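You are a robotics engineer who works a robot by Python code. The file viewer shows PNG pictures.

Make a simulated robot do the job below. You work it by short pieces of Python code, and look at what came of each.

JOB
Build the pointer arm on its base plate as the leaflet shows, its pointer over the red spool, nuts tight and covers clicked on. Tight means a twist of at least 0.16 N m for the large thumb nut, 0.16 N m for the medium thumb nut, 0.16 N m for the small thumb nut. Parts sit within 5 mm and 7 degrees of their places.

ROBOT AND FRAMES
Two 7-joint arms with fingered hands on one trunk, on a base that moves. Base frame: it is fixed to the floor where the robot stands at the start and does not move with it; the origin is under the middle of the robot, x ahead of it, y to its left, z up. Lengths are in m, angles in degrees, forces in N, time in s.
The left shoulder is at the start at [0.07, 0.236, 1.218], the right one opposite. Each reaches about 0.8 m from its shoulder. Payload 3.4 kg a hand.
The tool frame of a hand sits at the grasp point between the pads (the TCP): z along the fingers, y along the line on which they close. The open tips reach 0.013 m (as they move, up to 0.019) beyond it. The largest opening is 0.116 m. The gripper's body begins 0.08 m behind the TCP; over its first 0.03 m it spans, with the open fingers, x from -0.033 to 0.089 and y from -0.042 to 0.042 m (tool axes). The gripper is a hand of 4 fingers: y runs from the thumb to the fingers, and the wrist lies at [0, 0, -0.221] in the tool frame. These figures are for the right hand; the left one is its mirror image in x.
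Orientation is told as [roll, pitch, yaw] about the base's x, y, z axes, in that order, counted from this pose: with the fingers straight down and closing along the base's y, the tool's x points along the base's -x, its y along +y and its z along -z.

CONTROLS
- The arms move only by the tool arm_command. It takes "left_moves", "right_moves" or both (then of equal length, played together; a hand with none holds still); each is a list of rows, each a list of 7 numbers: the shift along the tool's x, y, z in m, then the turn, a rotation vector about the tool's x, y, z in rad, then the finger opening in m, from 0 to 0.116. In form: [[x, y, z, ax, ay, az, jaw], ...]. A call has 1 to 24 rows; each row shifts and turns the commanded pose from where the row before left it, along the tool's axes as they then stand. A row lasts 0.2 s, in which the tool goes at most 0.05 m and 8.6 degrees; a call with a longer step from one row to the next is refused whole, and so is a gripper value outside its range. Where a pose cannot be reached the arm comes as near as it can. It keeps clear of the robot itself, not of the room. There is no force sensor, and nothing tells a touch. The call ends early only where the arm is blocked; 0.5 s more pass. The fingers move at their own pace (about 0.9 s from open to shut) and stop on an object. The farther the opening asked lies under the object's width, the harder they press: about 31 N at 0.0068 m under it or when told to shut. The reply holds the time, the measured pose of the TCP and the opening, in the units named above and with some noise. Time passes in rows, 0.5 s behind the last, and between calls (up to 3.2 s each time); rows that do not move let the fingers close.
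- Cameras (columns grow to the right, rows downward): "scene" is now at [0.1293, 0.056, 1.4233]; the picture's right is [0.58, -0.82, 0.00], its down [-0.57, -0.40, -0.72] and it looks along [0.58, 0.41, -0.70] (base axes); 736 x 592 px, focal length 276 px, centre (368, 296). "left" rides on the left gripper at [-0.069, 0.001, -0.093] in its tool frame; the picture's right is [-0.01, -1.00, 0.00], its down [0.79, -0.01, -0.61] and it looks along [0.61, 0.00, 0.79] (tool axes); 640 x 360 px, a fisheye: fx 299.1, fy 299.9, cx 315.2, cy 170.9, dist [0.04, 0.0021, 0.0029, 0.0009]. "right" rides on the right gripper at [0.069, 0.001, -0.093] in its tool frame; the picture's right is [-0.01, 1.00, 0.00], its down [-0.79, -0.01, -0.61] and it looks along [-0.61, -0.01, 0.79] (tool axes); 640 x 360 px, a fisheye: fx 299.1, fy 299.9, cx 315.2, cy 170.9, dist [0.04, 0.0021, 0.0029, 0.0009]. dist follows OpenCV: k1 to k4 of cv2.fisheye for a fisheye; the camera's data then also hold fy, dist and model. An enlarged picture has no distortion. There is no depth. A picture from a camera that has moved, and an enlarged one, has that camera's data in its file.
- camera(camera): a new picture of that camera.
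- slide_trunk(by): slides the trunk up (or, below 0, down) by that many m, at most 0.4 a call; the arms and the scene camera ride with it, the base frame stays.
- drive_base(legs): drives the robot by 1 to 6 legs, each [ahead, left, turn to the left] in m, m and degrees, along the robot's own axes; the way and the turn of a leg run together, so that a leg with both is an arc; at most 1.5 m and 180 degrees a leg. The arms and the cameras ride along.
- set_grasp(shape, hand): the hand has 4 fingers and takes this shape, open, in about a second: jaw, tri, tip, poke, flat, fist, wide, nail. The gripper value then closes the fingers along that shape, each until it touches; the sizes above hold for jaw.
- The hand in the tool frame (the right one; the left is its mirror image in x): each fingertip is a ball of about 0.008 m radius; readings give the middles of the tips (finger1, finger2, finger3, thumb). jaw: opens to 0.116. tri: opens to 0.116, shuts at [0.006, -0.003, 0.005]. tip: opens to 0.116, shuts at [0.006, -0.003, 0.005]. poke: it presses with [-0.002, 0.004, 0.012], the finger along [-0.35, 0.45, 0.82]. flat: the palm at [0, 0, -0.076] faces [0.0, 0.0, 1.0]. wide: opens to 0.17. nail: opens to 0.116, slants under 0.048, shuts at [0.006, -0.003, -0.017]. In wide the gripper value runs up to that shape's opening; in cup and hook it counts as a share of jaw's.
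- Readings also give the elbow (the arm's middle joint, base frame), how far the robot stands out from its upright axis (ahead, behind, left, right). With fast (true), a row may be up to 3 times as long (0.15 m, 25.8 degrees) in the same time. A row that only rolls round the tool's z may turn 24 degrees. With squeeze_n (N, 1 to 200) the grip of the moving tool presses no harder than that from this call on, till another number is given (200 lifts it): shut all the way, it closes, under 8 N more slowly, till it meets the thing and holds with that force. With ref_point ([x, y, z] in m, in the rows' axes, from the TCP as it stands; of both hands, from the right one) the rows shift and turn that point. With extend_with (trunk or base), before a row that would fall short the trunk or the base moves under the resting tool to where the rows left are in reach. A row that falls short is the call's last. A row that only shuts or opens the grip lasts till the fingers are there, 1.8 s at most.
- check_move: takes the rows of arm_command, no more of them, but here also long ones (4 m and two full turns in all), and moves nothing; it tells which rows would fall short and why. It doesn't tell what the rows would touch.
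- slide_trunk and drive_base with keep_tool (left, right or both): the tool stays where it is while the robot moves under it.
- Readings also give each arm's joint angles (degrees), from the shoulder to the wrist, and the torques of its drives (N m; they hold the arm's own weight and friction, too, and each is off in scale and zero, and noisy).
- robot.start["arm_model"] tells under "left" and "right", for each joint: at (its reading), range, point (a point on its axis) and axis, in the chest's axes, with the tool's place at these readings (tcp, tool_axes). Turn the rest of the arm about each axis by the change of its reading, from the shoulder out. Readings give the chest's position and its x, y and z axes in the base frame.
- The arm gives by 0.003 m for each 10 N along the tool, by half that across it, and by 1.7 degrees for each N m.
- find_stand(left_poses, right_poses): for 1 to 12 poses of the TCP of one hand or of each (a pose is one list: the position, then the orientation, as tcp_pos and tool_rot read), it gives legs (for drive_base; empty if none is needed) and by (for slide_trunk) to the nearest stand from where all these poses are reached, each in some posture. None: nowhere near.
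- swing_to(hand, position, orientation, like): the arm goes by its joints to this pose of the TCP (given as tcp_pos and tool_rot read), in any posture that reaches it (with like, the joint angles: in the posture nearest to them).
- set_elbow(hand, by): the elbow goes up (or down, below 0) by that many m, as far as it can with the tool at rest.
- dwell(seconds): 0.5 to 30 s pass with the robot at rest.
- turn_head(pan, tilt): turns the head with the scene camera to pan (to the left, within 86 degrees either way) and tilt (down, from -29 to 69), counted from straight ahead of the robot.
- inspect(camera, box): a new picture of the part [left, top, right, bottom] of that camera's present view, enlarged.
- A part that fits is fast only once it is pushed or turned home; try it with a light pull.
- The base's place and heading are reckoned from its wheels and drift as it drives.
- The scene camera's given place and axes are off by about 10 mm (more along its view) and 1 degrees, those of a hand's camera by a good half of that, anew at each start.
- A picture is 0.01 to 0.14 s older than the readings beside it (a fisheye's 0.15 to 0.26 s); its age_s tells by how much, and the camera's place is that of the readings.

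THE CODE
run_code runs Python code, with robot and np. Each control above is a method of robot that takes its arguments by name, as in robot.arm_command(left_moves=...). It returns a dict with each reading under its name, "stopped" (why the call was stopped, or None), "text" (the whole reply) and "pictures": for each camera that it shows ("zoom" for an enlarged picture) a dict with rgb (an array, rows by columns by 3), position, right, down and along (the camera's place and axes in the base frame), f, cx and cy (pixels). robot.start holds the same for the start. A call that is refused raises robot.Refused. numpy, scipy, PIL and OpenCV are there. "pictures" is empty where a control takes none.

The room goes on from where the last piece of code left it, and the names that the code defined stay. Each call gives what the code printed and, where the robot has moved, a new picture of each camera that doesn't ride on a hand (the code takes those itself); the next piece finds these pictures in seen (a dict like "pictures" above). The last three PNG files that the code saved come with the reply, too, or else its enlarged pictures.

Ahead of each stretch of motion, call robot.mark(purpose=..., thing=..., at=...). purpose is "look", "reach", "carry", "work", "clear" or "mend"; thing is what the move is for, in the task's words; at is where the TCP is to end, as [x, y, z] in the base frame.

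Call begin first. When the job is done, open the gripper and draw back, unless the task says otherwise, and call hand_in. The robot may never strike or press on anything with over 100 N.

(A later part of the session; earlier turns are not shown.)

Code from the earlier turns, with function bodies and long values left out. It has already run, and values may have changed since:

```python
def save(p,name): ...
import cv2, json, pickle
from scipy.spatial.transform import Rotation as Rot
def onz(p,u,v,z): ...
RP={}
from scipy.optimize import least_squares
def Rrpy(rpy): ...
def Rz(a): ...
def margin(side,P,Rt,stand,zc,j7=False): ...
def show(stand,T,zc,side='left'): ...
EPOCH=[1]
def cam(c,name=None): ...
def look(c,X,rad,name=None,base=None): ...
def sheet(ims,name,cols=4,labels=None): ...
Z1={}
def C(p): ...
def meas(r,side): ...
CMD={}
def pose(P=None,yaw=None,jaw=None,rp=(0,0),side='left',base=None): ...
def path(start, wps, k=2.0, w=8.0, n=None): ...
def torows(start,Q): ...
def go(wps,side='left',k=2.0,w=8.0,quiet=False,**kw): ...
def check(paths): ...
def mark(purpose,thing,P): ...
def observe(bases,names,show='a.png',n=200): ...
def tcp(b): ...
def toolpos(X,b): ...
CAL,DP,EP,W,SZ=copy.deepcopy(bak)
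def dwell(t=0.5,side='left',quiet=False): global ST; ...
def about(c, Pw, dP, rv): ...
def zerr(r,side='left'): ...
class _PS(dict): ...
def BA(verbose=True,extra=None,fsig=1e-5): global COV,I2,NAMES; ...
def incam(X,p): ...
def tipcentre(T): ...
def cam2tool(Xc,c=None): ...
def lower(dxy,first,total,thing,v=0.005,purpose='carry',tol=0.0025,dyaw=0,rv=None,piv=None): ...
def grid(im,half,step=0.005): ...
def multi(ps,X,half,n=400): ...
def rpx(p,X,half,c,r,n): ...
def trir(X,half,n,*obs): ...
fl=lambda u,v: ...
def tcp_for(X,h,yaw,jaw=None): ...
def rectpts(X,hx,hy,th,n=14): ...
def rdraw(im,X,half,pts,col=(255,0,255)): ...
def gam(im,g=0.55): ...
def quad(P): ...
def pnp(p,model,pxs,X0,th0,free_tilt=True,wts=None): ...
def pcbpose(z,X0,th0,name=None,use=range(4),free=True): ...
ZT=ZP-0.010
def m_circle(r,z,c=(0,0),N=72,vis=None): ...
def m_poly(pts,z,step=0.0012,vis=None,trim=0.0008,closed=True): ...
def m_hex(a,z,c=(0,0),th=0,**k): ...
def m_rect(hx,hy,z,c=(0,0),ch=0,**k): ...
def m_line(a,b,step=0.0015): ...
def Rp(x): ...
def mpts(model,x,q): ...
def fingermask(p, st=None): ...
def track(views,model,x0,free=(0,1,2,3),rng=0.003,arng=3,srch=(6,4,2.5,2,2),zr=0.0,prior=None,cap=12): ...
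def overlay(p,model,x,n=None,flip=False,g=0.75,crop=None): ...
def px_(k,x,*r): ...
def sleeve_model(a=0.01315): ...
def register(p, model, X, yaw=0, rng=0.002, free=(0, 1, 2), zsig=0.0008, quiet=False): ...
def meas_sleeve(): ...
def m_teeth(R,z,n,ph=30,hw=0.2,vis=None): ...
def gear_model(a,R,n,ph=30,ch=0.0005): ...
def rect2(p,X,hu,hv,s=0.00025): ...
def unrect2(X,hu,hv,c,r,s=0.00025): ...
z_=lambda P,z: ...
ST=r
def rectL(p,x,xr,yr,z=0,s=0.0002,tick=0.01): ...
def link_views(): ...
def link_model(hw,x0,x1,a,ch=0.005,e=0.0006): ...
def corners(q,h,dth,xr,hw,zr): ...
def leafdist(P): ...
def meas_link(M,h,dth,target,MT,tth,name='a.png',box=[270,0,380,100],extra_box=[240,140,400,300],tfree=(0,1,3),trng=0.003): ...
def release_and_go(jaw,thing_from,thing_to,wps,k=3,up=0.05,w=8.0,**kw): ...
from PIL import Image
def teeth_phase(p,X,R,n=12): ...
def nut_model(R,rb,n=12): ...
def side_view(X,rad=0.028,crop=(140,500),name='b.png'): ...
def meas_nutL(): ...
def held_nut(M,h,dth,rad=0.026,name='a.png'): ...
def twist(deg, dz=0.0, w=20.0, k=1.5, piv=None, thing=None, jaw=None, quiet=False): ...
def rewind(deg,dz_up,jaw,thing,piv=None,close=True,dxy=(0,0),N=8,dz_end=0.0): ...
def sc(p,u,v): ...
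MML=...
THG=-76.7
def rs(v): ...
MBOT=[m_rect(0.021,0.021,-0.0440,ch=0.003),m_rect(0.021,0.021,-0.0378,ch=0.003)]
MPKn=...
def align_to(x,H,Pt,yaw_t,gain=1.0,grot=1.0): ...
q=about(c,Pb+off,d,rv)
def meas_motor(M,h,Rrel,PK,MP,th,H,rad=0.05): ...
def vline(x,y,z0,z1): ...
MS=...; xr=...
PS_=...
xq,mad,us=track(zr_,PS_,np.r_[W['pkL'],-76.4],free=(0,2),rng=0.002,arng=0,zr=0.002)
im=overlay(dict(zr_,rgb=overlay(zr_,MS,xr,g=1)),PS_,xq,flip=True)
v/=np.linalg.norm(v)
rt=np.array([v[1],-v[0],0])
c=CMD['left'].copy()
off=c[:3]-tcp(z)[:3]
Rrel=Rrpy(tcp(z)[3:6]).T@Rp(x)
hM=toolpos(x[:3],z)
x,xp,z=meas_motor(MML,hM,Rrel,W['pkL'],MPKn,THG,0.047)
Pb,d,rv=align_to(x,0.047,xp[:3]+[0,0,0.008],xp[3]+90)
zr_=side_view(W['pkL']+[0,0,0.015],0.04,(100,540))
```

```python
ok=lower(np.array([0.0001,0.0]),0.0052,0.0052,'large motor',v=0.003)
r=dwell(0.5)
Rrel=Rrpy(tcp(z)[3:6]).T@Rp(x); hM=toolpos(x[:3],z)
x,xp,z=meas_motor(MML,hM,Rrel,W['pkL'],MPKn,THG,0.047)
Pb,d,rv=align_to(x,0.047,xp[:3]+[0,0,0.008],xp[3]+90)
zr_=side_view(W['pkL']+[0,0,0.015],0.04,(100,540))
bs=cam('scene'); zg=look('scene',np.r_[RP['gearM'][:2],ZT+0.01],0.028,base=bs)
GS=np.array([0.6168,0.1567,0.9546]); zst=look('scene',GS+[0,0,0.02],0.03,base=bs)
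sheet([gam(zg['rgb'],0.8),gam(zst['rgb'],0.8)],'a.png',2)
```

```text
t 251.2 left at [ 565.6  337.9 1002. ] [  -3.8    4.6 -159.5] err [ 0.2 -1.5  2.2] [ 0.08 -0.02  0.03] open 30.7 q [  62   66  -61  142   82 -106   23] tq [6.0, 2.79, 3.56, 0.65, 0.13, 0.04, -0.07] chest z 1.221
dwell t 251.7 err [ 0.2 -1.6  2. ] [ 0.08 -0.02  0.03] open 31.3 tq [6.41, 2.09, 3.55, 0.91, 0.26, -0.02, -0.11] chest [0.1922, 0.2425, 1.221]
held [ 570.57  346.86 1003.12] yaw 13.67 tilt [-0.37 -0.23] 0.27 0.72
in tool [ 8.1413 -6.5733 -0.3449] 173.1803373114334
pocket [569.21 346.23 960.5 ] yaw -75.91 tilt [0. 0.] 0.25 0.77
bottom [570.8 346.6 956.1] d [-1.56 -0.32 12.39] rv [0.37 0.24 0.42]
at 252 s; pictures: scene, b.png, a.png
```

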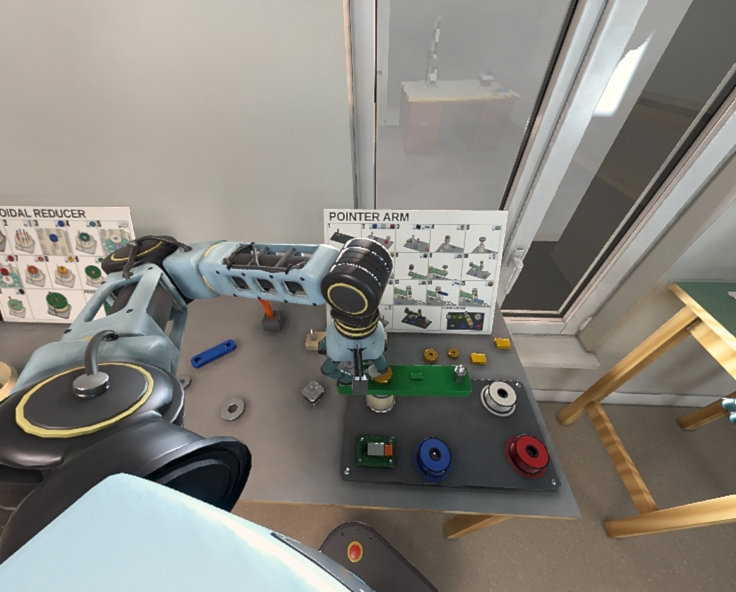

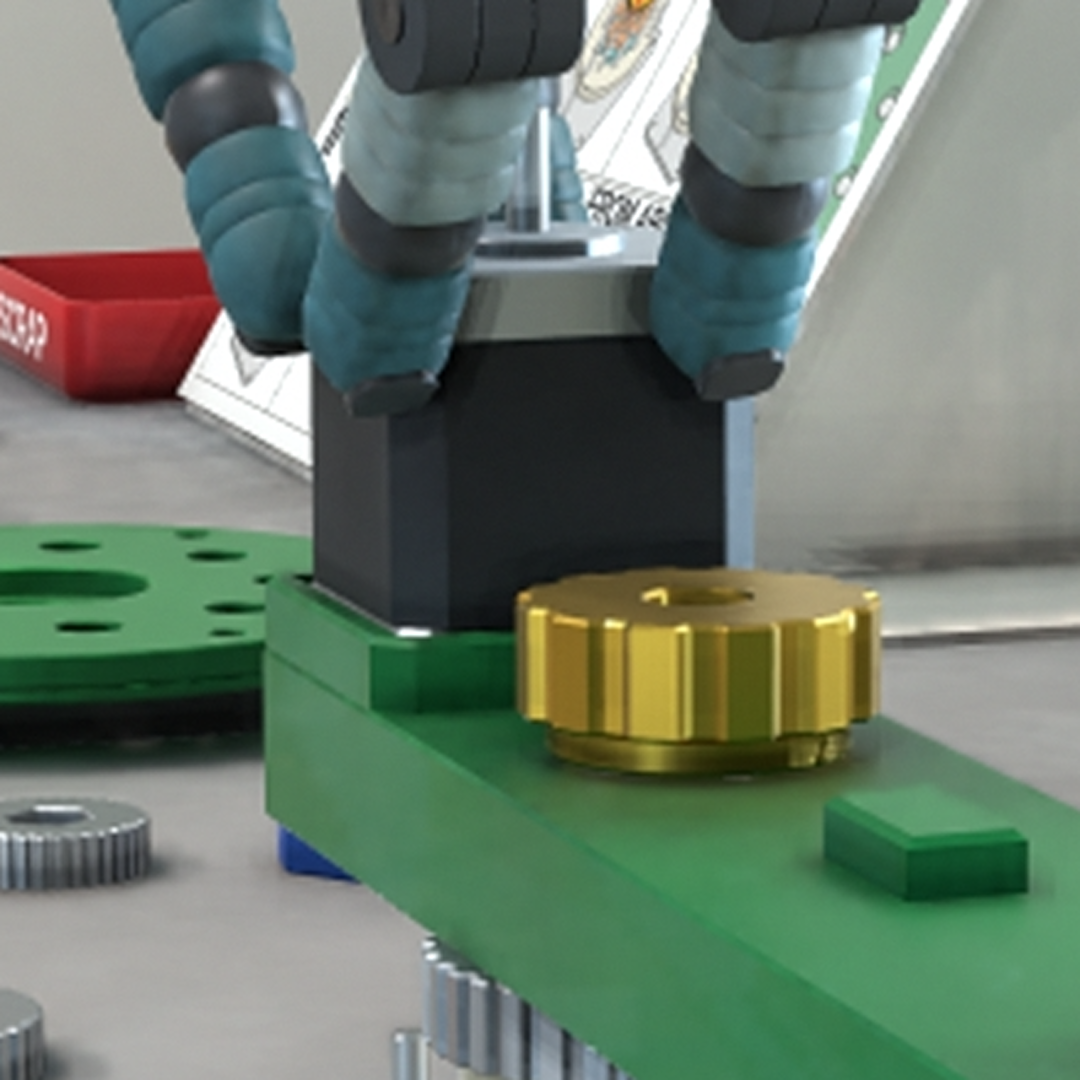

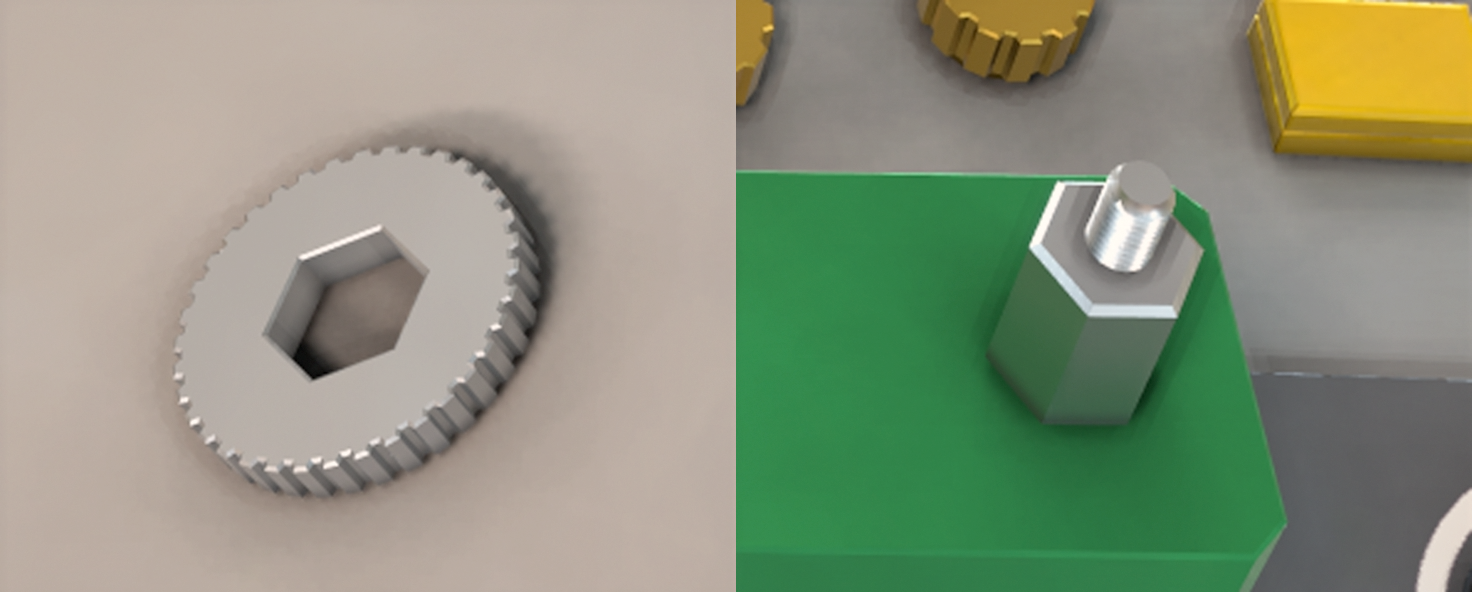

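```python
Xg=np.r_[onz(C(zg),345,304,ZT+0.0102)[:2],ZT+0.0102]; print(Xg)
vs=[onz(C(zg),u,v,ZT+0.0102) for u,v in ((299,257),(382,226),(430,271),(396,349),(312,381),(262,334))]; vs=np.array(vs); cg=vs.mean(0); d=vs-cg
print(cg,np.linalg.norm(d,axis=1)*1000*np.cos(np.pi/6),np.degrees(np.arctan2(d[:,1],d[:,0]))%60)
for u,v in ((176,370),(400,149),(510,250),(300,465)): print(np.linalg.norm(onz(C(zg),u,v,ZT+0.0102)-cg)*1000,end=' ')
print()
th=np.mean(np.degrees(np.arctan2(d[:,1],d[:,0]))%60)-30
xg,mad,us=track(zg,[m_hex(0.0099,0),m_hex(0.0094,-0.0005,vis='in')],np.r_[cg,th],free=(0,1,3),rng=0.001,arng=2); px_('gear',xg,mad,us)
# stud
vb=np.array([onz(C(zst),u-736,v,0.9547) for u,v in ((987,354),(1043,421),(1132,424))]); print(vb*1000, np.linalg.norm(np.diff(vb,axis=0),axis=1)*1000)
MS1=[m_hex(0.009,0,th=30,vis='out'),m_hex(0.009,0.029,th=30,vis='outch'),m_hex(0.0082,0.030,th=30),m_circle(0.0031,0.0425,N=24)]
best=[]
for hh in (0.026,0.028,0.030,0.032):
    M=[m_hex(0.009,0,th=30,vis='out'),m_hex(0.009,hh-0.001,th=30,vis='outch'),m_hex(0.008,hh,th=30)]
    xs,mad,us=track(zst,M,np.r_[GS,-76.5],free=(0,1,3),rng=0.003,arng=1); px_('stud %.0f'%(hh*1000),xs,mad,us); best.append((mad,hh,xs,M))
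mad,hh,xs,M=min(best,key=lambda t:t[0])
sheet([overlay(zg,[m_hex(0.0099,0),m_circle(0.023,0)],xg),overlay(zst,M,xs)],'a.png',2)
```

```text
[0.4859 0.584  0.8595]
[0.4862 0.5839 0.8595] [9.6418 9.4727 9.6113 9.6933 9.4588 9.7355] [9.964  9.264  8.8612 9.9154 9.9393 8.3276]
22.52669543623739 22.131278005332177 21.814613005646535 22.232682101144377 
gear [486.35 583.89 859.48] yaw -20.58 tilt [0. 0.] 0.74 0.73
[[617.3646 167.0804 954.7   ]
 [610.0005 159.8895 954.7   ]
 [612.4533 149.3441 954.7   ]] [10.2926 10.8269]
stud 26 [620.51 157.04 954.6 ] yaw -75.88 tilt [0. 0.] 0.37 0.88
stud 28 [619.25 157.4  954.6 ] yaw -75.95 tilt [0. 0.] 0.33 0.83
stud 30 [617.99 157.79 954.6 ] yaw -75.89 tilt [0. 0.] 0.26 0.85
stud 32 [616.74 158.16 954.6 ] yaw -75.87 tilt [0. 0.] 0.3 0.84
at 252 s; pictures: a.png
```

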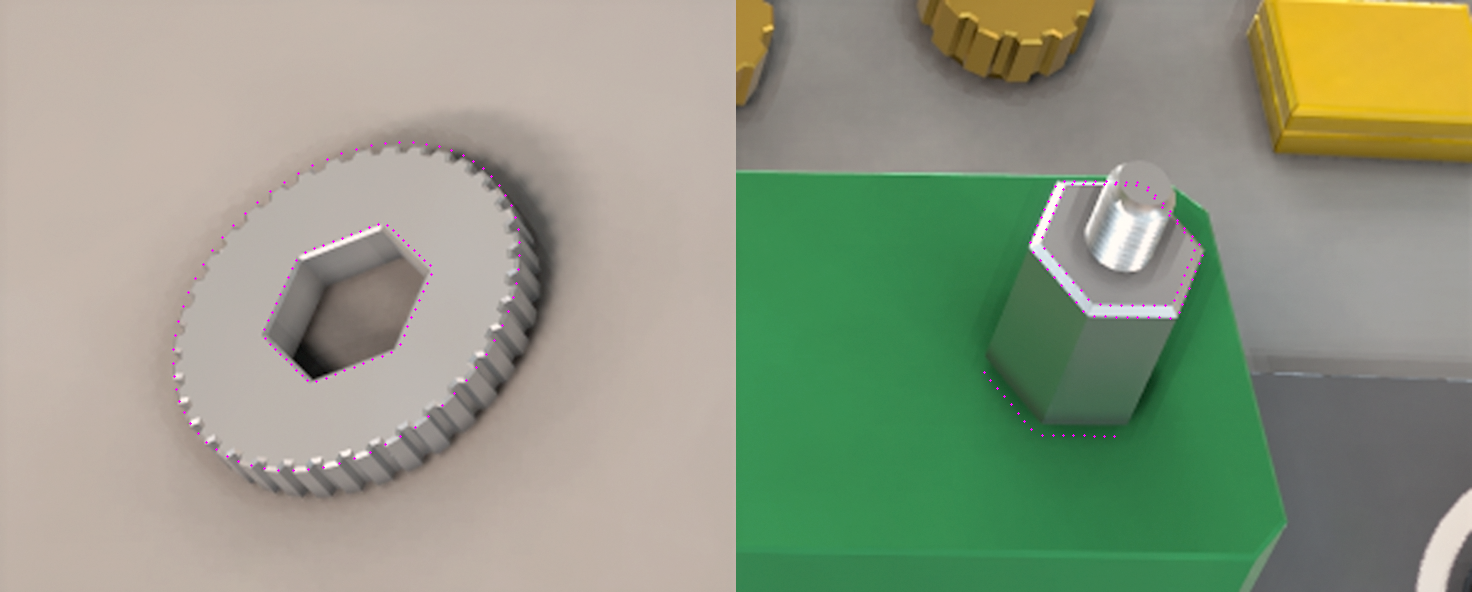

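```python
W['gearM']=np.array([0.4863,0.5839,ZT+0.0102])
c=CMD['left'].copy(); c[6]=0.062
qh=pose(W['gearM']+[0,0,0.040],-160,0.060)
w1=c.copy(); w1[2]+=0.045; w2=pose([0.535,0.44,1.04],-160,0.06); w3=pose(qh[:3]+[0.004,-0.012,0.045],-160,0.06)
wps=[(w1,0.025),(w2,0.045),(w3,0.045),(qh,0.025)]
pth=path(c,wps,3); print(len(pth)); check({'left':pth}); print(np.round(pth[:,:3]*1000))
print(robot.start['arm_model']['left'].keys() if isinstance(robot.start['arm_model']['left'],dict) else '')
print(ST['left_fingertips'])
```

```text
13
check 13 rows: left hand would fall short: row 4, 5, 6, 7, 8, 9, 10, 11, 13 (row 4: joint 4 at its end (1 is at the shoulder); short by 0.015 m and 1.0 degrees; the last pose is in reach with the trunk moved by 0.05 m; with extend_with the robot looks for a place from which the rows are in reach)
left fingertips at the last pose, as now bent (base frame): [[0.477, 0.562, 0.898], [0.515, 0.567, 0.896], [0.498, 0.616, 0.894], [0.468, 0.586, 0.9]]
[[ 565.  339. 1004.]
 [ 565.  340. 1016.]
 [ 562.  349. 1030.]
 [ 555.  372. 1040.]
 [ 544.  408. 1039.]
 [ 532.  447. 1027.]
 [ 520.  483. 1008.]
 [ 509.  518.  984.]
 [ 499.  548.  959.]
 [ 491.  569.  935.]
 [ 488.  580.  915.]
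 [ 487.  583.  904.]
 [ 486.  584.  899.]]
dict_keys(['at', 'range', 'point', 'axis', 'slides', 'tcp', 'tool_axes'])
[[-0.0186, 0.0131, 0.0009], [0.0195, 0.0204, 0.0027], [0.0191, -0.0318, 0.0046], [-0.0189, -0.0113, -0.001]]
at 252 s; pictures: scene
```

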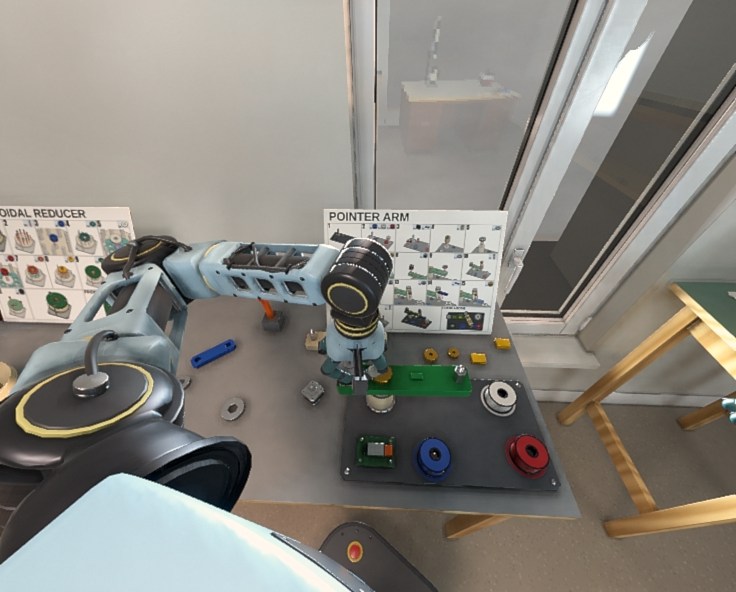

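```python
T={'gearM':([0.486,0.584,0.863],-160),'gstud lo':([0.618,0.157,0.968],-185),'gstud hi':([0.618,0.157,1.02],-185),'beige':([0.709,0.396,0.868],-257),'beige put':([0.607,0.147,1.0],-137),
 'nutM':([0.72,0.204,0.868],-137),'motS':([0.565,0.436,0.883],-137),'motS hi':([0.60,0.42,1.06],-137),'bpocket':([0.652,0.19,1.03],-137),'gearS':([0.509,0.729,0.863],-137),'bstud':([0.536,0.082,1.0],-137),'bstud hi':([0.536,0.082,1.06],-137),
 'blue':([0.59,0.715,0.865],-137),'nutS':([0.742,0.152,0.868],-137),'cov1':([0.745,0.095,0.865],-77),'cov2':([0.80,0.037,0.865],-77),'gboss':([0.60,0.23,0.98],-77),'bboss':([0.58,0.122,1.0],-137),'ptr':([0.714,0.615,0.96],-137),'ptr put':([0.552,0.014,1.03],-137),'ptr hi':([0.552,0.014,1.14],-137)}
for st in [(0.209,0.105,-21.2),(0.19,0.10,-21.2),(0.20,0.09,-15)]:
    Rb=Rz(np.radians(st[2])); print(st,'shoulder',(Rb@[0.07,0.236,0])[:2]+st[:2],'leg',(Rb.T@np.r_[np.array([0.53,-0.03])-st[:2],0])[:2])
    show(st,T,1.22)
    for rp in ([0,-43.7,86],):
        m,d,q=margin('right',[0.544,-0.183,1.05],Rrpy(rp),st,1.22,True); print('  right',round(m),round(d,3),None if q is None else np.round(q[:7]).astype(int), None if q is None else np.round(q[7:],2))
m,d,q=margin('right',[0.544,-0.183,1.05],Rrpy([0,-43.7,86]),(0.19,0.246,-21.2),1.22,True); print(m,d,np.round(q,2))
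```

```text
(0.209, 0.105, -21.2) shoulder [0.3596 0.2997] leg [ 0.3481 -0.0098]
   gearM 36 0.342 [134  42 111 119  78  31 -17] [0.21 0.44 0.12]
   gstud lo 35 0.299 [ 102   61 -109  129   89  -80   -7] [0.22 0.46 0.02]
   gstud hi 31 0.298 [ 111   62 -108  130   98  -84   -8] [0.21 0.46 0.05]
   beige 50 0.389 [-14  97 -14 107 -92  61  52] [0.1  0.51 0.02]
   beige put 32 0.293 [ 106   60 -106  131   94  -83   44] [0.23 0.46 0.04]
   nutM 43 0.398 [  81   62 -102  105   80  -72   19] [ 0.22  0.46 -0.03]
   motS 26 0.276 [ 51 121 -90 135  79 -52  -8] [-0.02  0.48  0.07]
   motS hi 23 0.279 [ 71 124 -64 134 104 -90 -13] [-0.05  0.48  0.05]
   bpocket 31 0.317 [ 120   66 -116  125  100  -84   30] [0.19 0.47 0.06]
   gearS 39 0.476 [127  60 108  81  56  47  31] [0.16 0.48 0.06]
   bstud 38 0.282 [ 110   41 -108  133   98  -77   63] [0.28 0.39 0.07]
   bstud hi 38 0.288 [ 125   40 -109  132  113  -77   59] [0.26 0.39 0.12]
   blue 36 0.496 [ 71  40 110  74 102  79  37] [ 0.25  0.43 -0.07]
   nutS 41 0.433 [  84   50 -106   95   84  -70   21] [ 0.26  0.42 -0.03]
   cov1 42 0.459 [  81   39 -101   87   84  -73   83] [ 0.29  0.38 -0.04]
   cov2 42 0.533 [  81   21 -102   58   91  -73   72] [ 0.33  0.31 -0.05]
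   gboss 35 0.254 [-28 112  21 140  96 -69  92] [0.14 0.48 0.09]
   bboss 36 0.285 [ 110   53 -110  133   96  -79   51] [0.25 0.44 0.05]
   ptr 42 0.479 [ 102   23  105   80 -106  -72 -125] [0.3  0.37 0.05]
   ptr put 39 0.347 [ 116   26 -108  118  108  -74   60] [0.3  0.33 0.1 ]
   ptr hi 34 0.373 [ 133   26 -107  111  127  -81   51] [0.26 0.33 0.17]
  right 43 0.399 [ 93  64 -95 105 -48  72  16] [ 0.21 -0.47  0.  ]
(0.19, 0.1, -21.2) shoulder [0.3406 0.2947] leg [0.364  0.0018]
   gearM 34 0.354 [134  42 113 116  73  31 -10] [0.21 0.44 0.12]
   gstud lo 36 0.314 [ 103   62 -110  126   90  -79  -11] [0.22 0.46 0.02]
   gstud hi 31 0.313 [ 112   62 -109  126   98  -84  -12] [0.21 0.46 0.05]
   beige 47 0.407 [ 30  88 -53 102 -96  68  49] [ 0.1   0.51 -0.02]
   beige put 32 0.307 [ 106   60 -107  128   95  -83   40] [0.22 0.46 0.04]
   nutM 44 0.415 [  81   60 -103  100   82  -71   16] [ 0.22  0.46 -0.03]
   motS 29 0.293 [ 59 118 -93 131  80 -57 -11] [-0.02  0.49  0.05]
   motS hi 26 0.298 [ 66 121 -61 130 104 -89 -14] [-0.04  0.48  0.06]
   bpocket 30 0.333 [ 120   66 -117  121  100  -84   26] [0.19 0.47 0.06]
   gearS 38 0.487 [130  61 109  77  48  46  37] [0.16 0.49 0.06]
   bstud 38 0.291 [ 111   43 -109  131   98  -76   59] [0.28 0.4  0.07]
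   bstud hi 35 0.297 [ 125   42 -112  130  112  -77   54] [0.25 0.4  0.12]
   blue 39 0.509 [ 28 108 -88  69 -42  48  96] [0.04 0.5  0.05]
   nutS 41 0.449 [ 79  49 -98  90  83 -74  17] [ 0.26  0.42 -0.04]
   cov1 42 0.473 [  81   38 -101   82   85  -73   79] [ 0.3   0.38 -0.04]
   cov2 33 0.546 [  81   19 -102   51   93  -73   67] [ 0.33  0.29 -0.05]
   gboss 35 0.271 [-29 112  21 136  97 -69  88] [0.15 0.48 0.09]
   bboss 36 0.298 [ 110   54 -111  130   96  -79   47] [0.24 0.44 0.05]
   ptr 42 0.497 [ 34 103 -56  74 107 -73 -54] [0.06 0.51 0.04]
   ptr put 37 0.354 [ 116   28 -110  116  108  -74   56] [0.3  0.34 0.1 ]
   ptr hi 34 0.38 [ 133   27 -109  110  127  -81   47] [0.26 0.33 0.17]
  right 44 0.413 [  99   59 -103  101  -44   69   13] [ 0.23 -0.46  0.02]
(0.2, 0.09, -15) shoulder [0.3287 0.2998] leg [ 0.3498 -0.0305]
   gearM 34 0.355 [ 78  11 112 116 109  78  -6] [ 0.32  0.31 -0.06]
   gstud lo 35 0.327 [ 105   53 -112  123   92  -77  -12] [0.25 0.44 0.04]
   gstud hi 34 0.326 [ 113   53 -111  123  100  -81  -14] [0.24 0.44 0.06]
   beige 44 0.417 [ 64  81 -85  99 -98  71  48] [ 0.13  0.5  -0.03]
   beige put 35 0.32 [ 109   52 -110  125   97  -80   38] [0.25 0.43 0.05]
   nutM 42 0.427 [ 79  53 -99  97  81 -73  14] [ 0.25  0.43 -0.04]
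   motS 37 0.3 [ 56 110 -88 129  80 -60 -10] [0.01 0.5  0.04]
   motS hi 30 0.306 [ 49 116 -46 128 107 -85 -14] [0.   0.49 0.08]
   bpocket 30 0.346 [ 119   57 -117  118  102  -81   25] [0.22 0.45 0.07]
   gearS 37 0.487 [ 72  38 110  77 101  78  29] [ 0.25  0.43 -0.07]
   bstud 37 0.302 [ 107   37 -105  129   98  -78   57] [0.29 0.38 0.06]
   bstud hi 37 0.308 [ 121   37 -107  127  112  -78   53] [0.27 0.37 0.12]
   blue 44 0.511 [ 53 103 -94  68 116 -58 -75] [0.04 0.51 0.02]
   nutS 43 0.461 [  82   41 -102   86   85  -72   15] [ 0.29  0.39 -0.04]
   cov1 43 0.485 [  83   30 -104   78   87  -72   77] [ 0.32  0.35 -0.04]
   cov2 21 0.558 [ 75   9 -88  43  80 -79  62] [ 0.33  0.25 -0.07]
   gboss 31 0.284 [ 102   72 -107  133   89  -84   88] [0.18 0.49 0.02]
   bboss 35 0.31 [ 112   46 -112  127   99  -76   45] [0.27 0.41 0.07]
   ptr 43 0.503 [-11 104 -16  71 113 -70 -56] [0.11 0.5  0.05]
   ptr put 39 0.365 [ 113   22 -106  113  107  -76   54] [0.31 0.31 0.1 ]
   ptr hi 36 0.39 [ 134   21 -108  107  -50   79 -136] [0.26 0.3  0.18]
  right 46 0.375 [  98   72 -101  111  -48   69   18] [ 0.18 -0.49  0.01]
28.7325870035438 0.49702938550015646 [ 106.43   57.85 -116.85   73.4   -34.25   86.27  -10.06    0.23   -0.46    0.03]
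at 252 s; pictures: none, as the robot has not moved
```

```python
c=CMD['left'].copy(); c[6]=0.064
qh=pose([0.525,0.605,0.925],-160,0.060)
w1=c.copy(); w1[2]+=0.045; w1[0]+=0.008; w2=pose([0.605,0.43,1.045],-160,0.06); w3=pose([0.59,0.54,0.99],-160,0.06)
wps=[(w1,0.022),(w2,0.045),(w3,0.045),(qh,0.04)]
pth=path(c,wps,2.5); print(len(pth)); rr=robot.check_move(left_moves=torows(c,pth)); print(rr['text']); print(np.round(pth[:,:3]*1000))
if 'every row is in reach' in rr['text']:
    r=release_and_go(0.064,'large motor','medium gear',wps,k=2.5,squeeze_n=200)
    zr_=side_view(W['pkL']+[0,0,0.015],0.05,(60,580))
    bs=cam('scene'); zst=look('scene',GS+[0,0,0.02],0.03,base=bs); zm=look('scene',W['pkL']+[0,0,0.02],0.045,base=bs)
    M=[m_hex(0.009,0,th=30,vis='out'),m_hex(0.009,0.026,th=30,vis='outch'),m_hex(0.008,0.027,th=30)]
    xs,mad,us=track(zst,M,np.r_[0.619,0.157,0.9546,-76.5],free=(0,1,3),rng=0.003,arng=1); px_('stud',xs,mad,us)
    sheet([overlay(zst,M,xs),zm['rgb']],'a.png',2)
```

```text
13
every row is in reach
left fingertips at the last pose, as now bent (base frame): [[0.516, 0.583, 0.924], [0.554, 0.588, 0.922], [0.537, 0.637, 0.92], [0.507, 0.606, 0.926]]
[[ 566.  339. 1004.]
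 [ 568.  339. 1016.]
 [ 573.  344. 1033.]
 [ 582.  364. 1043.]
 [ 593.  399. 1044.]
 [ 600.  438. 1037.]
 [ 599.  476. 1022.]
 [ 593.  512. 1003.]
 [ 581.  543.  984.]
 [ 563.  567.  963.]
 [ 542.  588.  942.]
 [ 529.  601.  929.]
 [ 525.  605.  925.]]
t 256.0 left at [526.2 603.9 924.4] [   0.3   -0.1 -159.8] err [ 1.2 -1.1 -0.6] [ 0.3 -0.1  0.2] open 60.2 q [ 58 134 -90 138  88 -58 -44] tq [-1.16, 5.53, 3.48, 0.21, -0.09, -0.03, -0.12] chest z 1.2173
stud [619.83 157.15 954.6 ] yaw -75.74 tilt [0. 0.] 0.62 0.88
at 256 s; pictures: scene, b.png, a.png
```

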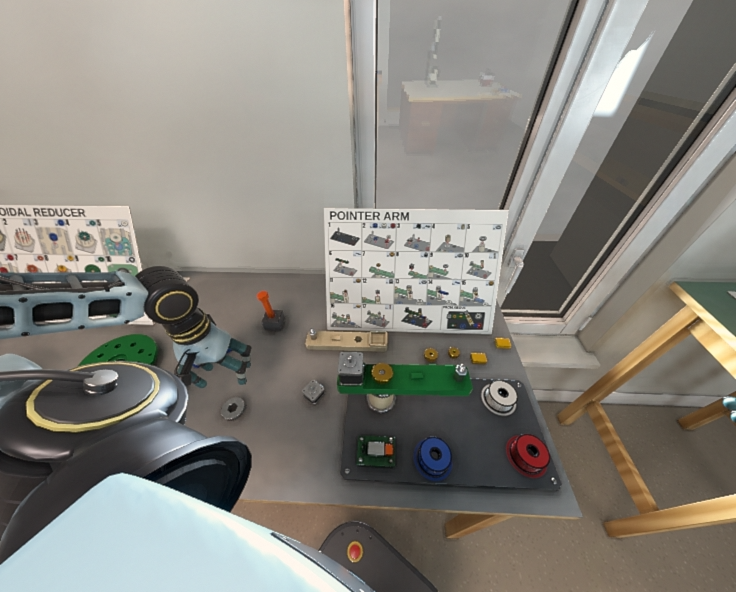

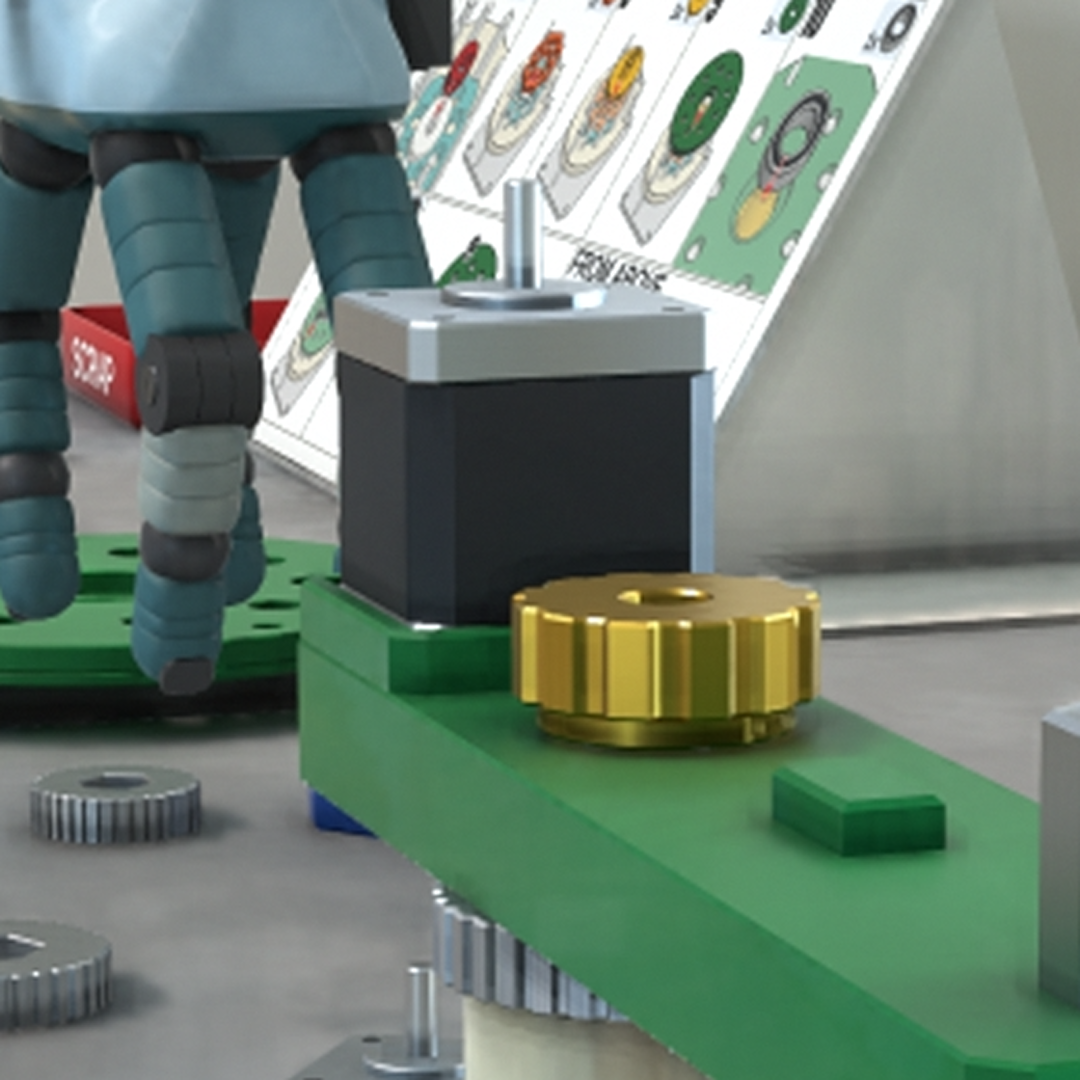

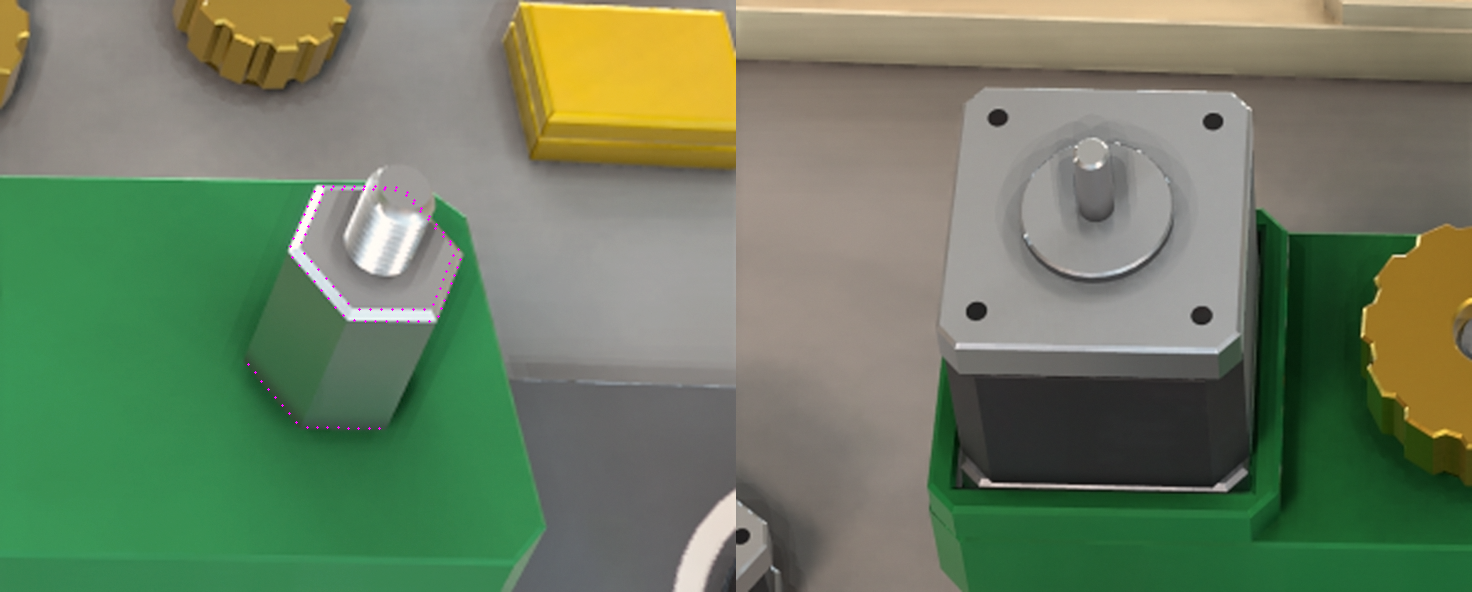

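```python
r=dwell(0.5) if False else ST
bsB=cam('scene'); brB=cam('right')
observe([bsB,brB],['plB','plW','plR'],show=None); BA(False)
print(RP.keys())
TG={'nutM':([0.72,0.204,0.865],0.025),'nutS':([0.742,0.152,0.865],0.025),'cov1':([0.745,0.095,0.86],0.028),'cov2':([0.80,0.037,0.86],0.028),'motS':([0.565,0.436,0.878],0.035),'gearS':([0.509,0.729,0.86],0.025),'blue':([0.595,0.71,0.865],0.06),'ptr':([0.7143,0.6148,0.92],0.06),'beige':([0.705,0.41,0.868],0.10),'bhole':([0.712,0.381,0.868],0.035),'bstud':([0.687,0.488,0.885],0.035),'bpock':([0.723,0.333,0.87],0.035),'gstud':([0.619,0.157,0.975],0.03)}
for k,(X,rad) in TG.items():
    Z1[(k,'SB')]=look('scene',X,rad,base=bsB); Z1[(k,'RB')]=look('right',X,rad,base=brB)
mark('reach','medium gear',CMD['left'])
hd=np.radians(-21.2); dv=np.array([0.0,-0.146]); leg=[float(dv@[np.cos(hd),np.sin(hd)]),float(dv@[-np.sin(hd),np.cos(hd)]),0.0]; print(leg)
r=robot.drive_base(legs=[leg],keep_tool='both'); ST=r; print(r['text'])
```

```text
plB scene [501.949  175.9737 889.3658] th -0.00 [24.9968] mad 0.028 inl 1.00
plW scene [649.0788  56.9131 889.3632] th -0.00 [24.9703] mad 0.037 inl 1.00
plR scene [551.4027  14.0327 889.3497] th 0.00 [24.9955] mad 0.029 inl 1.00
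plB right [502.4189 175.3517 889.3658] th -0.00 [25.0094] mad 0.082 inl 0.88
plW right [649.2207  55.6724 889.3632] th 0.00 [24.9428] mad 0.043 inl 0.95
plR right [551.6922  13.296  889.3497] th 0.00 [24.9254] mad 0.043 inl 1.00
BA chi2 462.5 (edges 340.1 of 2205)
dict_keys(['spB', 'spR', 'spW', 'gearL', 'gearS', 'gearM', 'blueHex', 'blueSq', 'motL', 'motS', 'ptr', 'greenHex', 'greenStud', 'pcb', 'beigeHex', 'beigeStud', 'nutL', 'nutM', 'nutS', 'cov1', 'cov2', 'post', 'sock', 'pegW', 'pegR', 'pegB', 'edge1', 'edge2', 'edge3', 'leafL', 'leafR', 'leaf2', 'sleeve', 'btn', 'pins', 'postTop', 'beige', 'green', 'blue'])
[0.052797187231985475, -0.13611927497746476, 0.0]
time: 259.6
left_tcp_pos: [0.5304, 0.6051, 0.923]
left_tool_rot: [0.3, -0.1, -160.4]
left_opening: 0.0602
left_shape: tri
left_fingertips: [[-0.0193, 0.0382, 0.004], [0.0198, 0.0379, 0.0057], [0.0186, -0.0371, 0.0051], [-0.019, -0.0387, 0.0035]]
left_joint angles: [61.0, 135.5, -95.9, 112.0, 101.2, -58.1, -77.2]
left_joint torques: [-1.88, 5.7, 4.86, -1.04, -0.1, -0.09, -0.04]
left_elbow: [0.2738, 0.5516, 1.3007]
right_tcp_pos: [0.539, -0.1821, 1.0516]
right_tool_rot: [0.0, -43.7, 85.3]
right_opening: 0.1161
right_shape: jaw
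right_fingertips: [[0.0186, 0.0656, 0.0045], [-0.0192, 0.0658, 0.0049], [-0.0192, -0.066, 0.0047], [0.0194, -0.0661, 0.0047]]
right_joint angles: [45.2, 47.5, -32.9, 103.2, 105.5, -95.5, -150.0]
right_joint torques: [9.72, 3.11, 5.67, 1.41, 0.6, 0.32, -0.03]
right_elbow: [0.2453, -0.3762, 1.097]
trunk travel left (down, up): [-0.725, 0.215]
robot x, y, heading: [0.1906, 0.1021, -21.1]
stands out: [0.528, 0.263, 0.663, 0.504]
chest position: [0.1907, 0.101, 1.2185]
chest axes: [[0.9321, -0.3622, -0.0009], [0.3622, 0.9321, -0.0011], [0.0012, 0.0007, 1.0]]
head pan, tilt: [35.2, 44.1]
at 260 s; pictures: scene, 892_zoom.png, 893_zoom.png, 894_zoom.png
```

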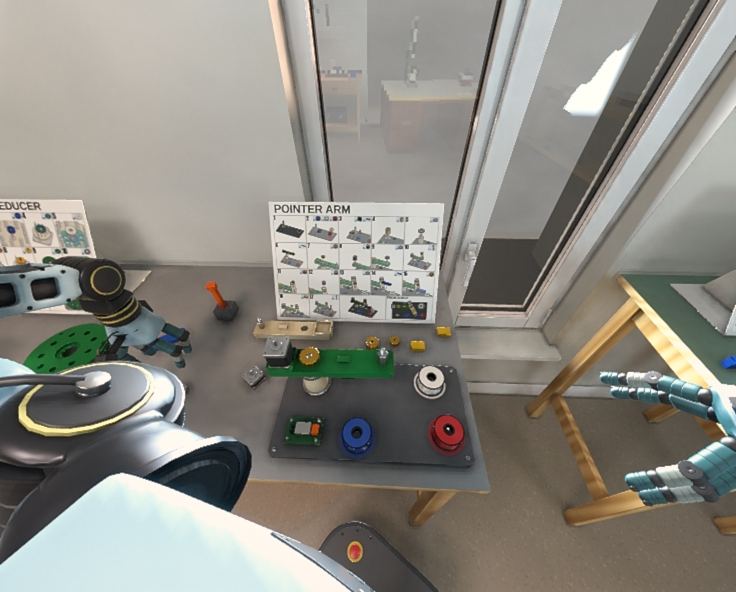

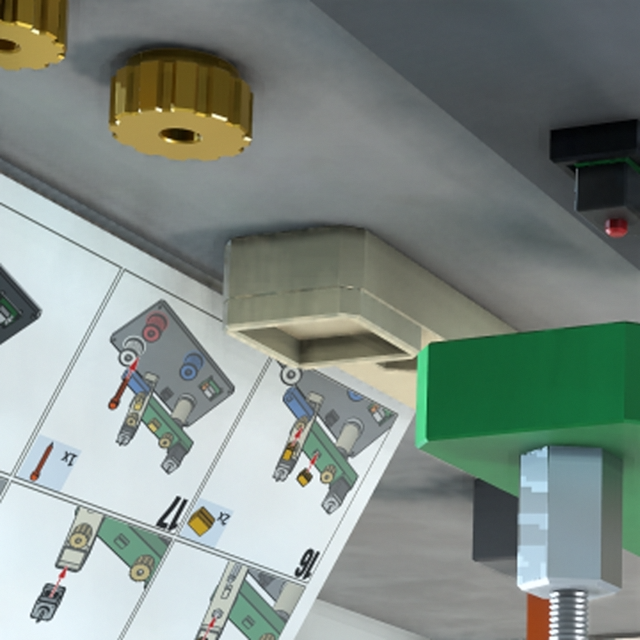

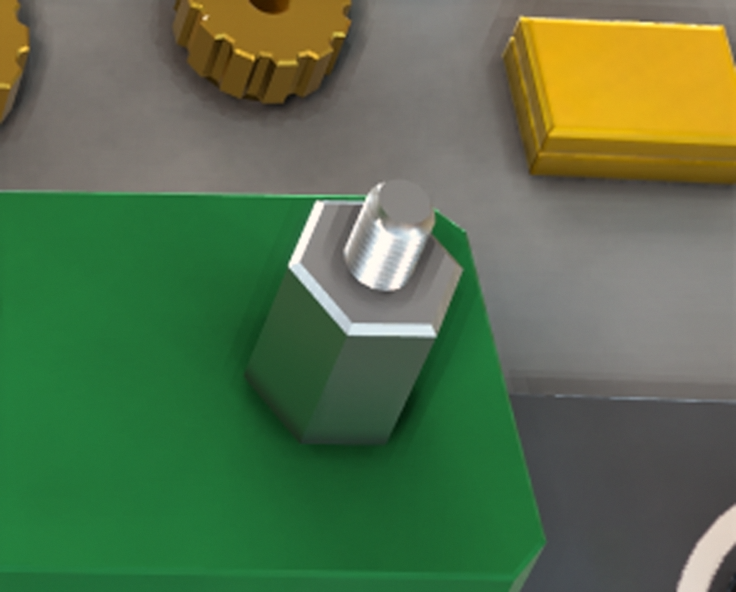

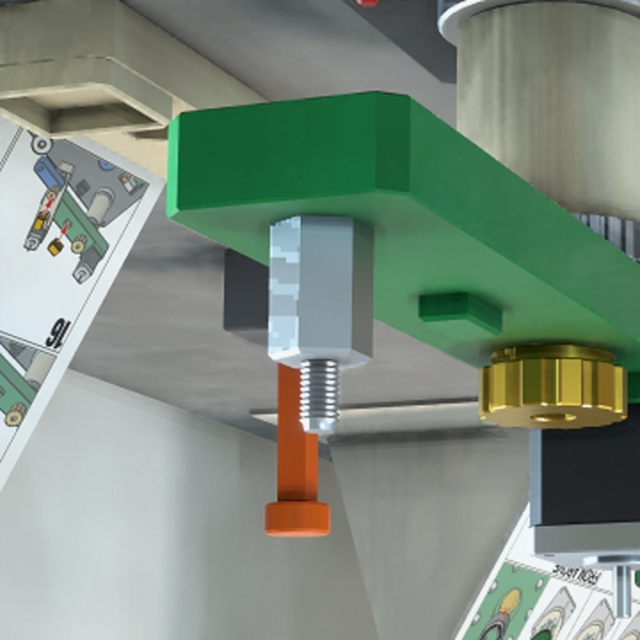

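```python
EPOCH[0]=3; EP[3]=EP[2].copy()
bs=cam('scene'); br=cam('right'); bl=cam('left')
observe([bs,br],['plB','plW','plR'],show='b.png'); BA(False); print(EP[3][:2]*1000,np.degrees(EP[3][2]))
bs=cam('scene'); br=cam('right')
observe([bs,br],['plB','plW','plR'],show='b.png'); BA(False); print(EP[3][:2]*1000,np.degrees(EP[3][2]))
print(CMD['left'],meas(ST,'left'),tcp(bl)); print(CMD['right'],meas(ST,'right'),tcp(br))
zg=look('left',W['gearM'],0.035,'a.png')
```

```text
plB scene [500.7881 175.9233 889.3926] th 0.00 [25.0124] mad 0.018 inl 1.00
plW scene [648.0642  56.7988 889.3705] th -0.00 [25.0015] mad 0.025 inl 1.00
plR scene [550.3202  13.9767 889.371 ] th -0.00 [25.008] mad 0.029 inl 1.00
plB right [498.9469 177.8404 889.3926] th 0.00 [25.0266] mad 0.056 inl 0.90
plW right [646.5235  58.7931 889.3705] th -0.00 [25.0429] mad 0.042 inl 0.97
plR right [548.6196  15.8164 889.371 ] th -0.00 [25.0097] mad 0.029 inl 1.00
BA chi2 484.2 (edges 358.6 of 2395)
[1.5348 2.2405] 0.5498573904290994
plB scene [502.199  176.2358 889.4866] th -0.00 [25.0096] mad 0.019 inl 1.00
plW scene [649.3804  57.0106 889.4678] th -0.00 [25.0058] mad 0.018 inl 1.00
plR scene [551.603   14.2702 889.4618] th -0.00 [25.0062] mad 0.029 inl 1.00
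plB right [502.1703 176.2004 889.4866] th -0.00 [25.0088] mad 0.072 inl 0.84
plW right [649.3898  56.9623 889.4678] th 0.00 [24.9772] mad 0.035 inl 0.99
plR right [551.5346  14.4106 889.4618] th -0.00 [25.0246] mad 0.030 inl 1.00
BA chi2 491.2 (edges 363.2 of 2396)
[1.5443 2.2321] 0.5634724264836366
[   0.525    0.605    0.925    0.       0.    -160.       0.06 ] [   0.5289    0.6071    0.923     0.3      -0.1    -159.8365    0.0602] [   0.5298    0.6078    0.9228    0.422    -0.1408 -159.942     0.06  ]
[  0.5437  -0.1831   1.0504  -0.0875 -43.6573  85.8887   0.116 ] [  0.5453  -0.18     1.0516   0.     -43.7     85.8635   0.1161] [  0.5448  -0.1802   1.0506  -0.0388 -43.6391  85.8338   0.116 ]
at 260 s; pictures: b.png, a.png
```

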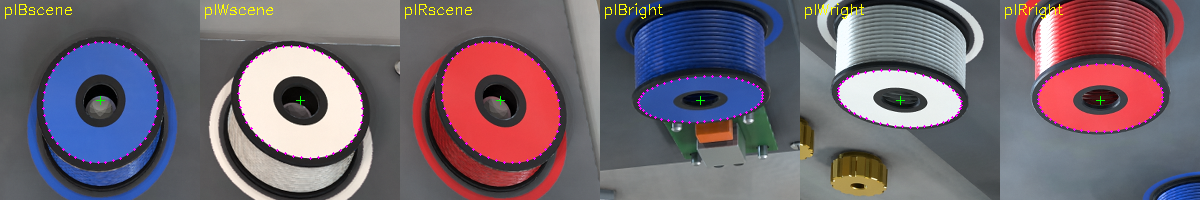

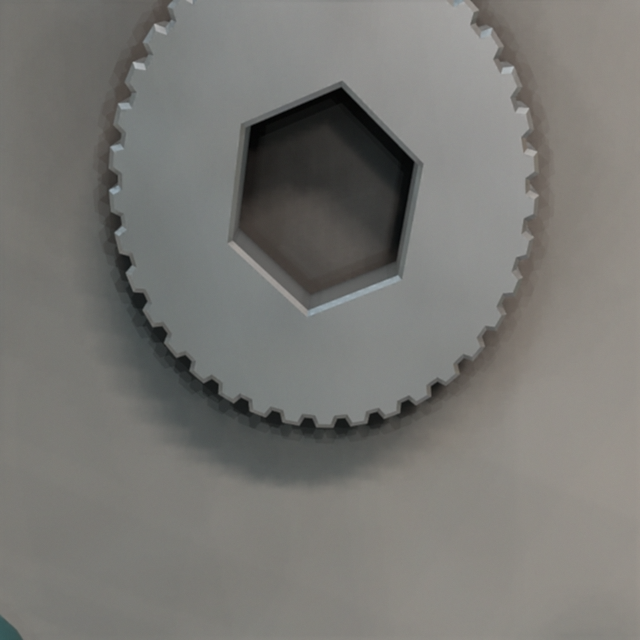

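```python
CMD['left'][:3]=(meas(ST,'left')[:3]+tcp(bl)[:3])/2; CMD['right'][:3]=(meas(ST,'right')[:3]+tcp(br)[:3])/2
xg,mad,us=track(zg,[m_hex(0.0098,0)],np.r_[W['gearM'],-20.6],free=(0,1,3),rng=0.004,arng=2); px_('gear',xg,mad,us)
vs=np.array([onz(C(zg),u,v,ZT+0.0102) for u,v in ((343,81),(424,162),(403,280),(308,316),(228,241),(241,124))]); cg=vs.mean(0); d=vs-cg
print(cg,np.linalg.norm(d,axis=1)*1000*np.cos(np.pi/6),np.degrees(np.arctan2(d[:,1],d[:,0]))%60)
tt=np.array([onz(C(zg),u,v,ZT+0.0102) for u,v in ((324,428),(291,424),(258,413),(357,426),(390,418),(112,168),(537,170))])-cg; print(np.linalg.norm(tt,axis=1)*1000,np.degrees(np.arctan2(tt[:,1],tt[:,0])))
```

```text
gear [488.34 584.92 859.48] yaw -20.47 tilt [0. 0.] 1.13 0.69
[0.4881 0.585  0.8595] [9.5633 9.653  9.7264 9.6298 9.5957 9.6468] [ 9.4348  9.9404  9.3558  9.6937  8.703  10.0569]
[22.8791 22.8315 22.6912 22.9106 22.9463 22.5549 22.5804] [ 19.0782   9.364   -0.6832  28.7588  38.6201 -78.2242 117.872 ]
at 260 s; pictures: none, as the robot has not moved
```

```python
MGM=gear_model(0.0098,0.023,36)
xg,mad,us=track(zg,MGM,np.r_[cg,-20.5],free=(0,1,3),rng=0.001,arng=1); px_('gear',xg,mad,us)
xg2,mad,us=track(zg,MGM,xg[:4],free=(0,1,2,3),rng=0,arng=0); px_('gear',xg2,mad,us)
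c=CMD['left'].copy(); off=c[:3]-tcp(zg)[:3]
q=tcp_for(xg[:3]+off+[0,0,0.012],[0.0006,0,0.004],-160,0.046); w1=q.copy(); w1[2]+=0.018; w1[:2]+=(c[:2]-q[:2])*0.15; w1[6]=0.05
mark('reach','medium gear',q)
r=go([(w1,0.025),(q,0.016)],k=2); r=dwell(0.5)
z=look('left',xg[:3],0.035)
xg3,mad,us=track(z,MGM,xg[:4],free=(0,1,3),rng=0.003,arng=1); px_('gear',xg3,mad,us); print(toolpos(xg3[:3],z)*1000)
xg4,mad,us=track(z,MGM,xg3[:4],free=(0,1,2,3),rng=0,arng=0); px_('gear',xg4,mad,us); print(toolpos(xg4[:3],z)*1000)
Image.fromarray(overlay(z,MGM,xg4)).save('a.png')
```

```text
gear [488.15 584.72 859.48] yaw -20.53 tilt [0. 0.] 0.8 0.73
gear [488.06 584.63 860.33] yaw -20.42 tilt [0. 0.] 0.4 0.71
t 261.4 left at [486.5 583.2 876.3] [   0.3   -0.1 -159.9] err [-0.7 -1.   0.7] [ 0.3  -0.1   0.06] open 46.0 q [  60  137 -106  119   94  -47  -73] tq [-2.5, 5.22, 3.74, -0.82, -0.03, -0.04, -0.09] chest z 1.2185
dwell t 261.9 err [-0.4 -0.9  0.3] [ 0.3  -0.1   0.06] open 46.0 tq [-2.73, 5.5, 3.94, -0.76, -0.01, -0.09, -0.04] chest [0.1907, 0.1005, 1.2185]
gear [488.31 583.37 859.48] yaw -25.84 tilt [0. 0.] 0.96 0.63
[ 0.8488 -0.2445 16.0161]
gear [488.75 583.59 858.55] yaw -22.03 tilt [0. 0.] 0.49 0.85
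[ 1.3326 -0.3107 16.944 ]
at 262 s; pictures: scene, a.png
```

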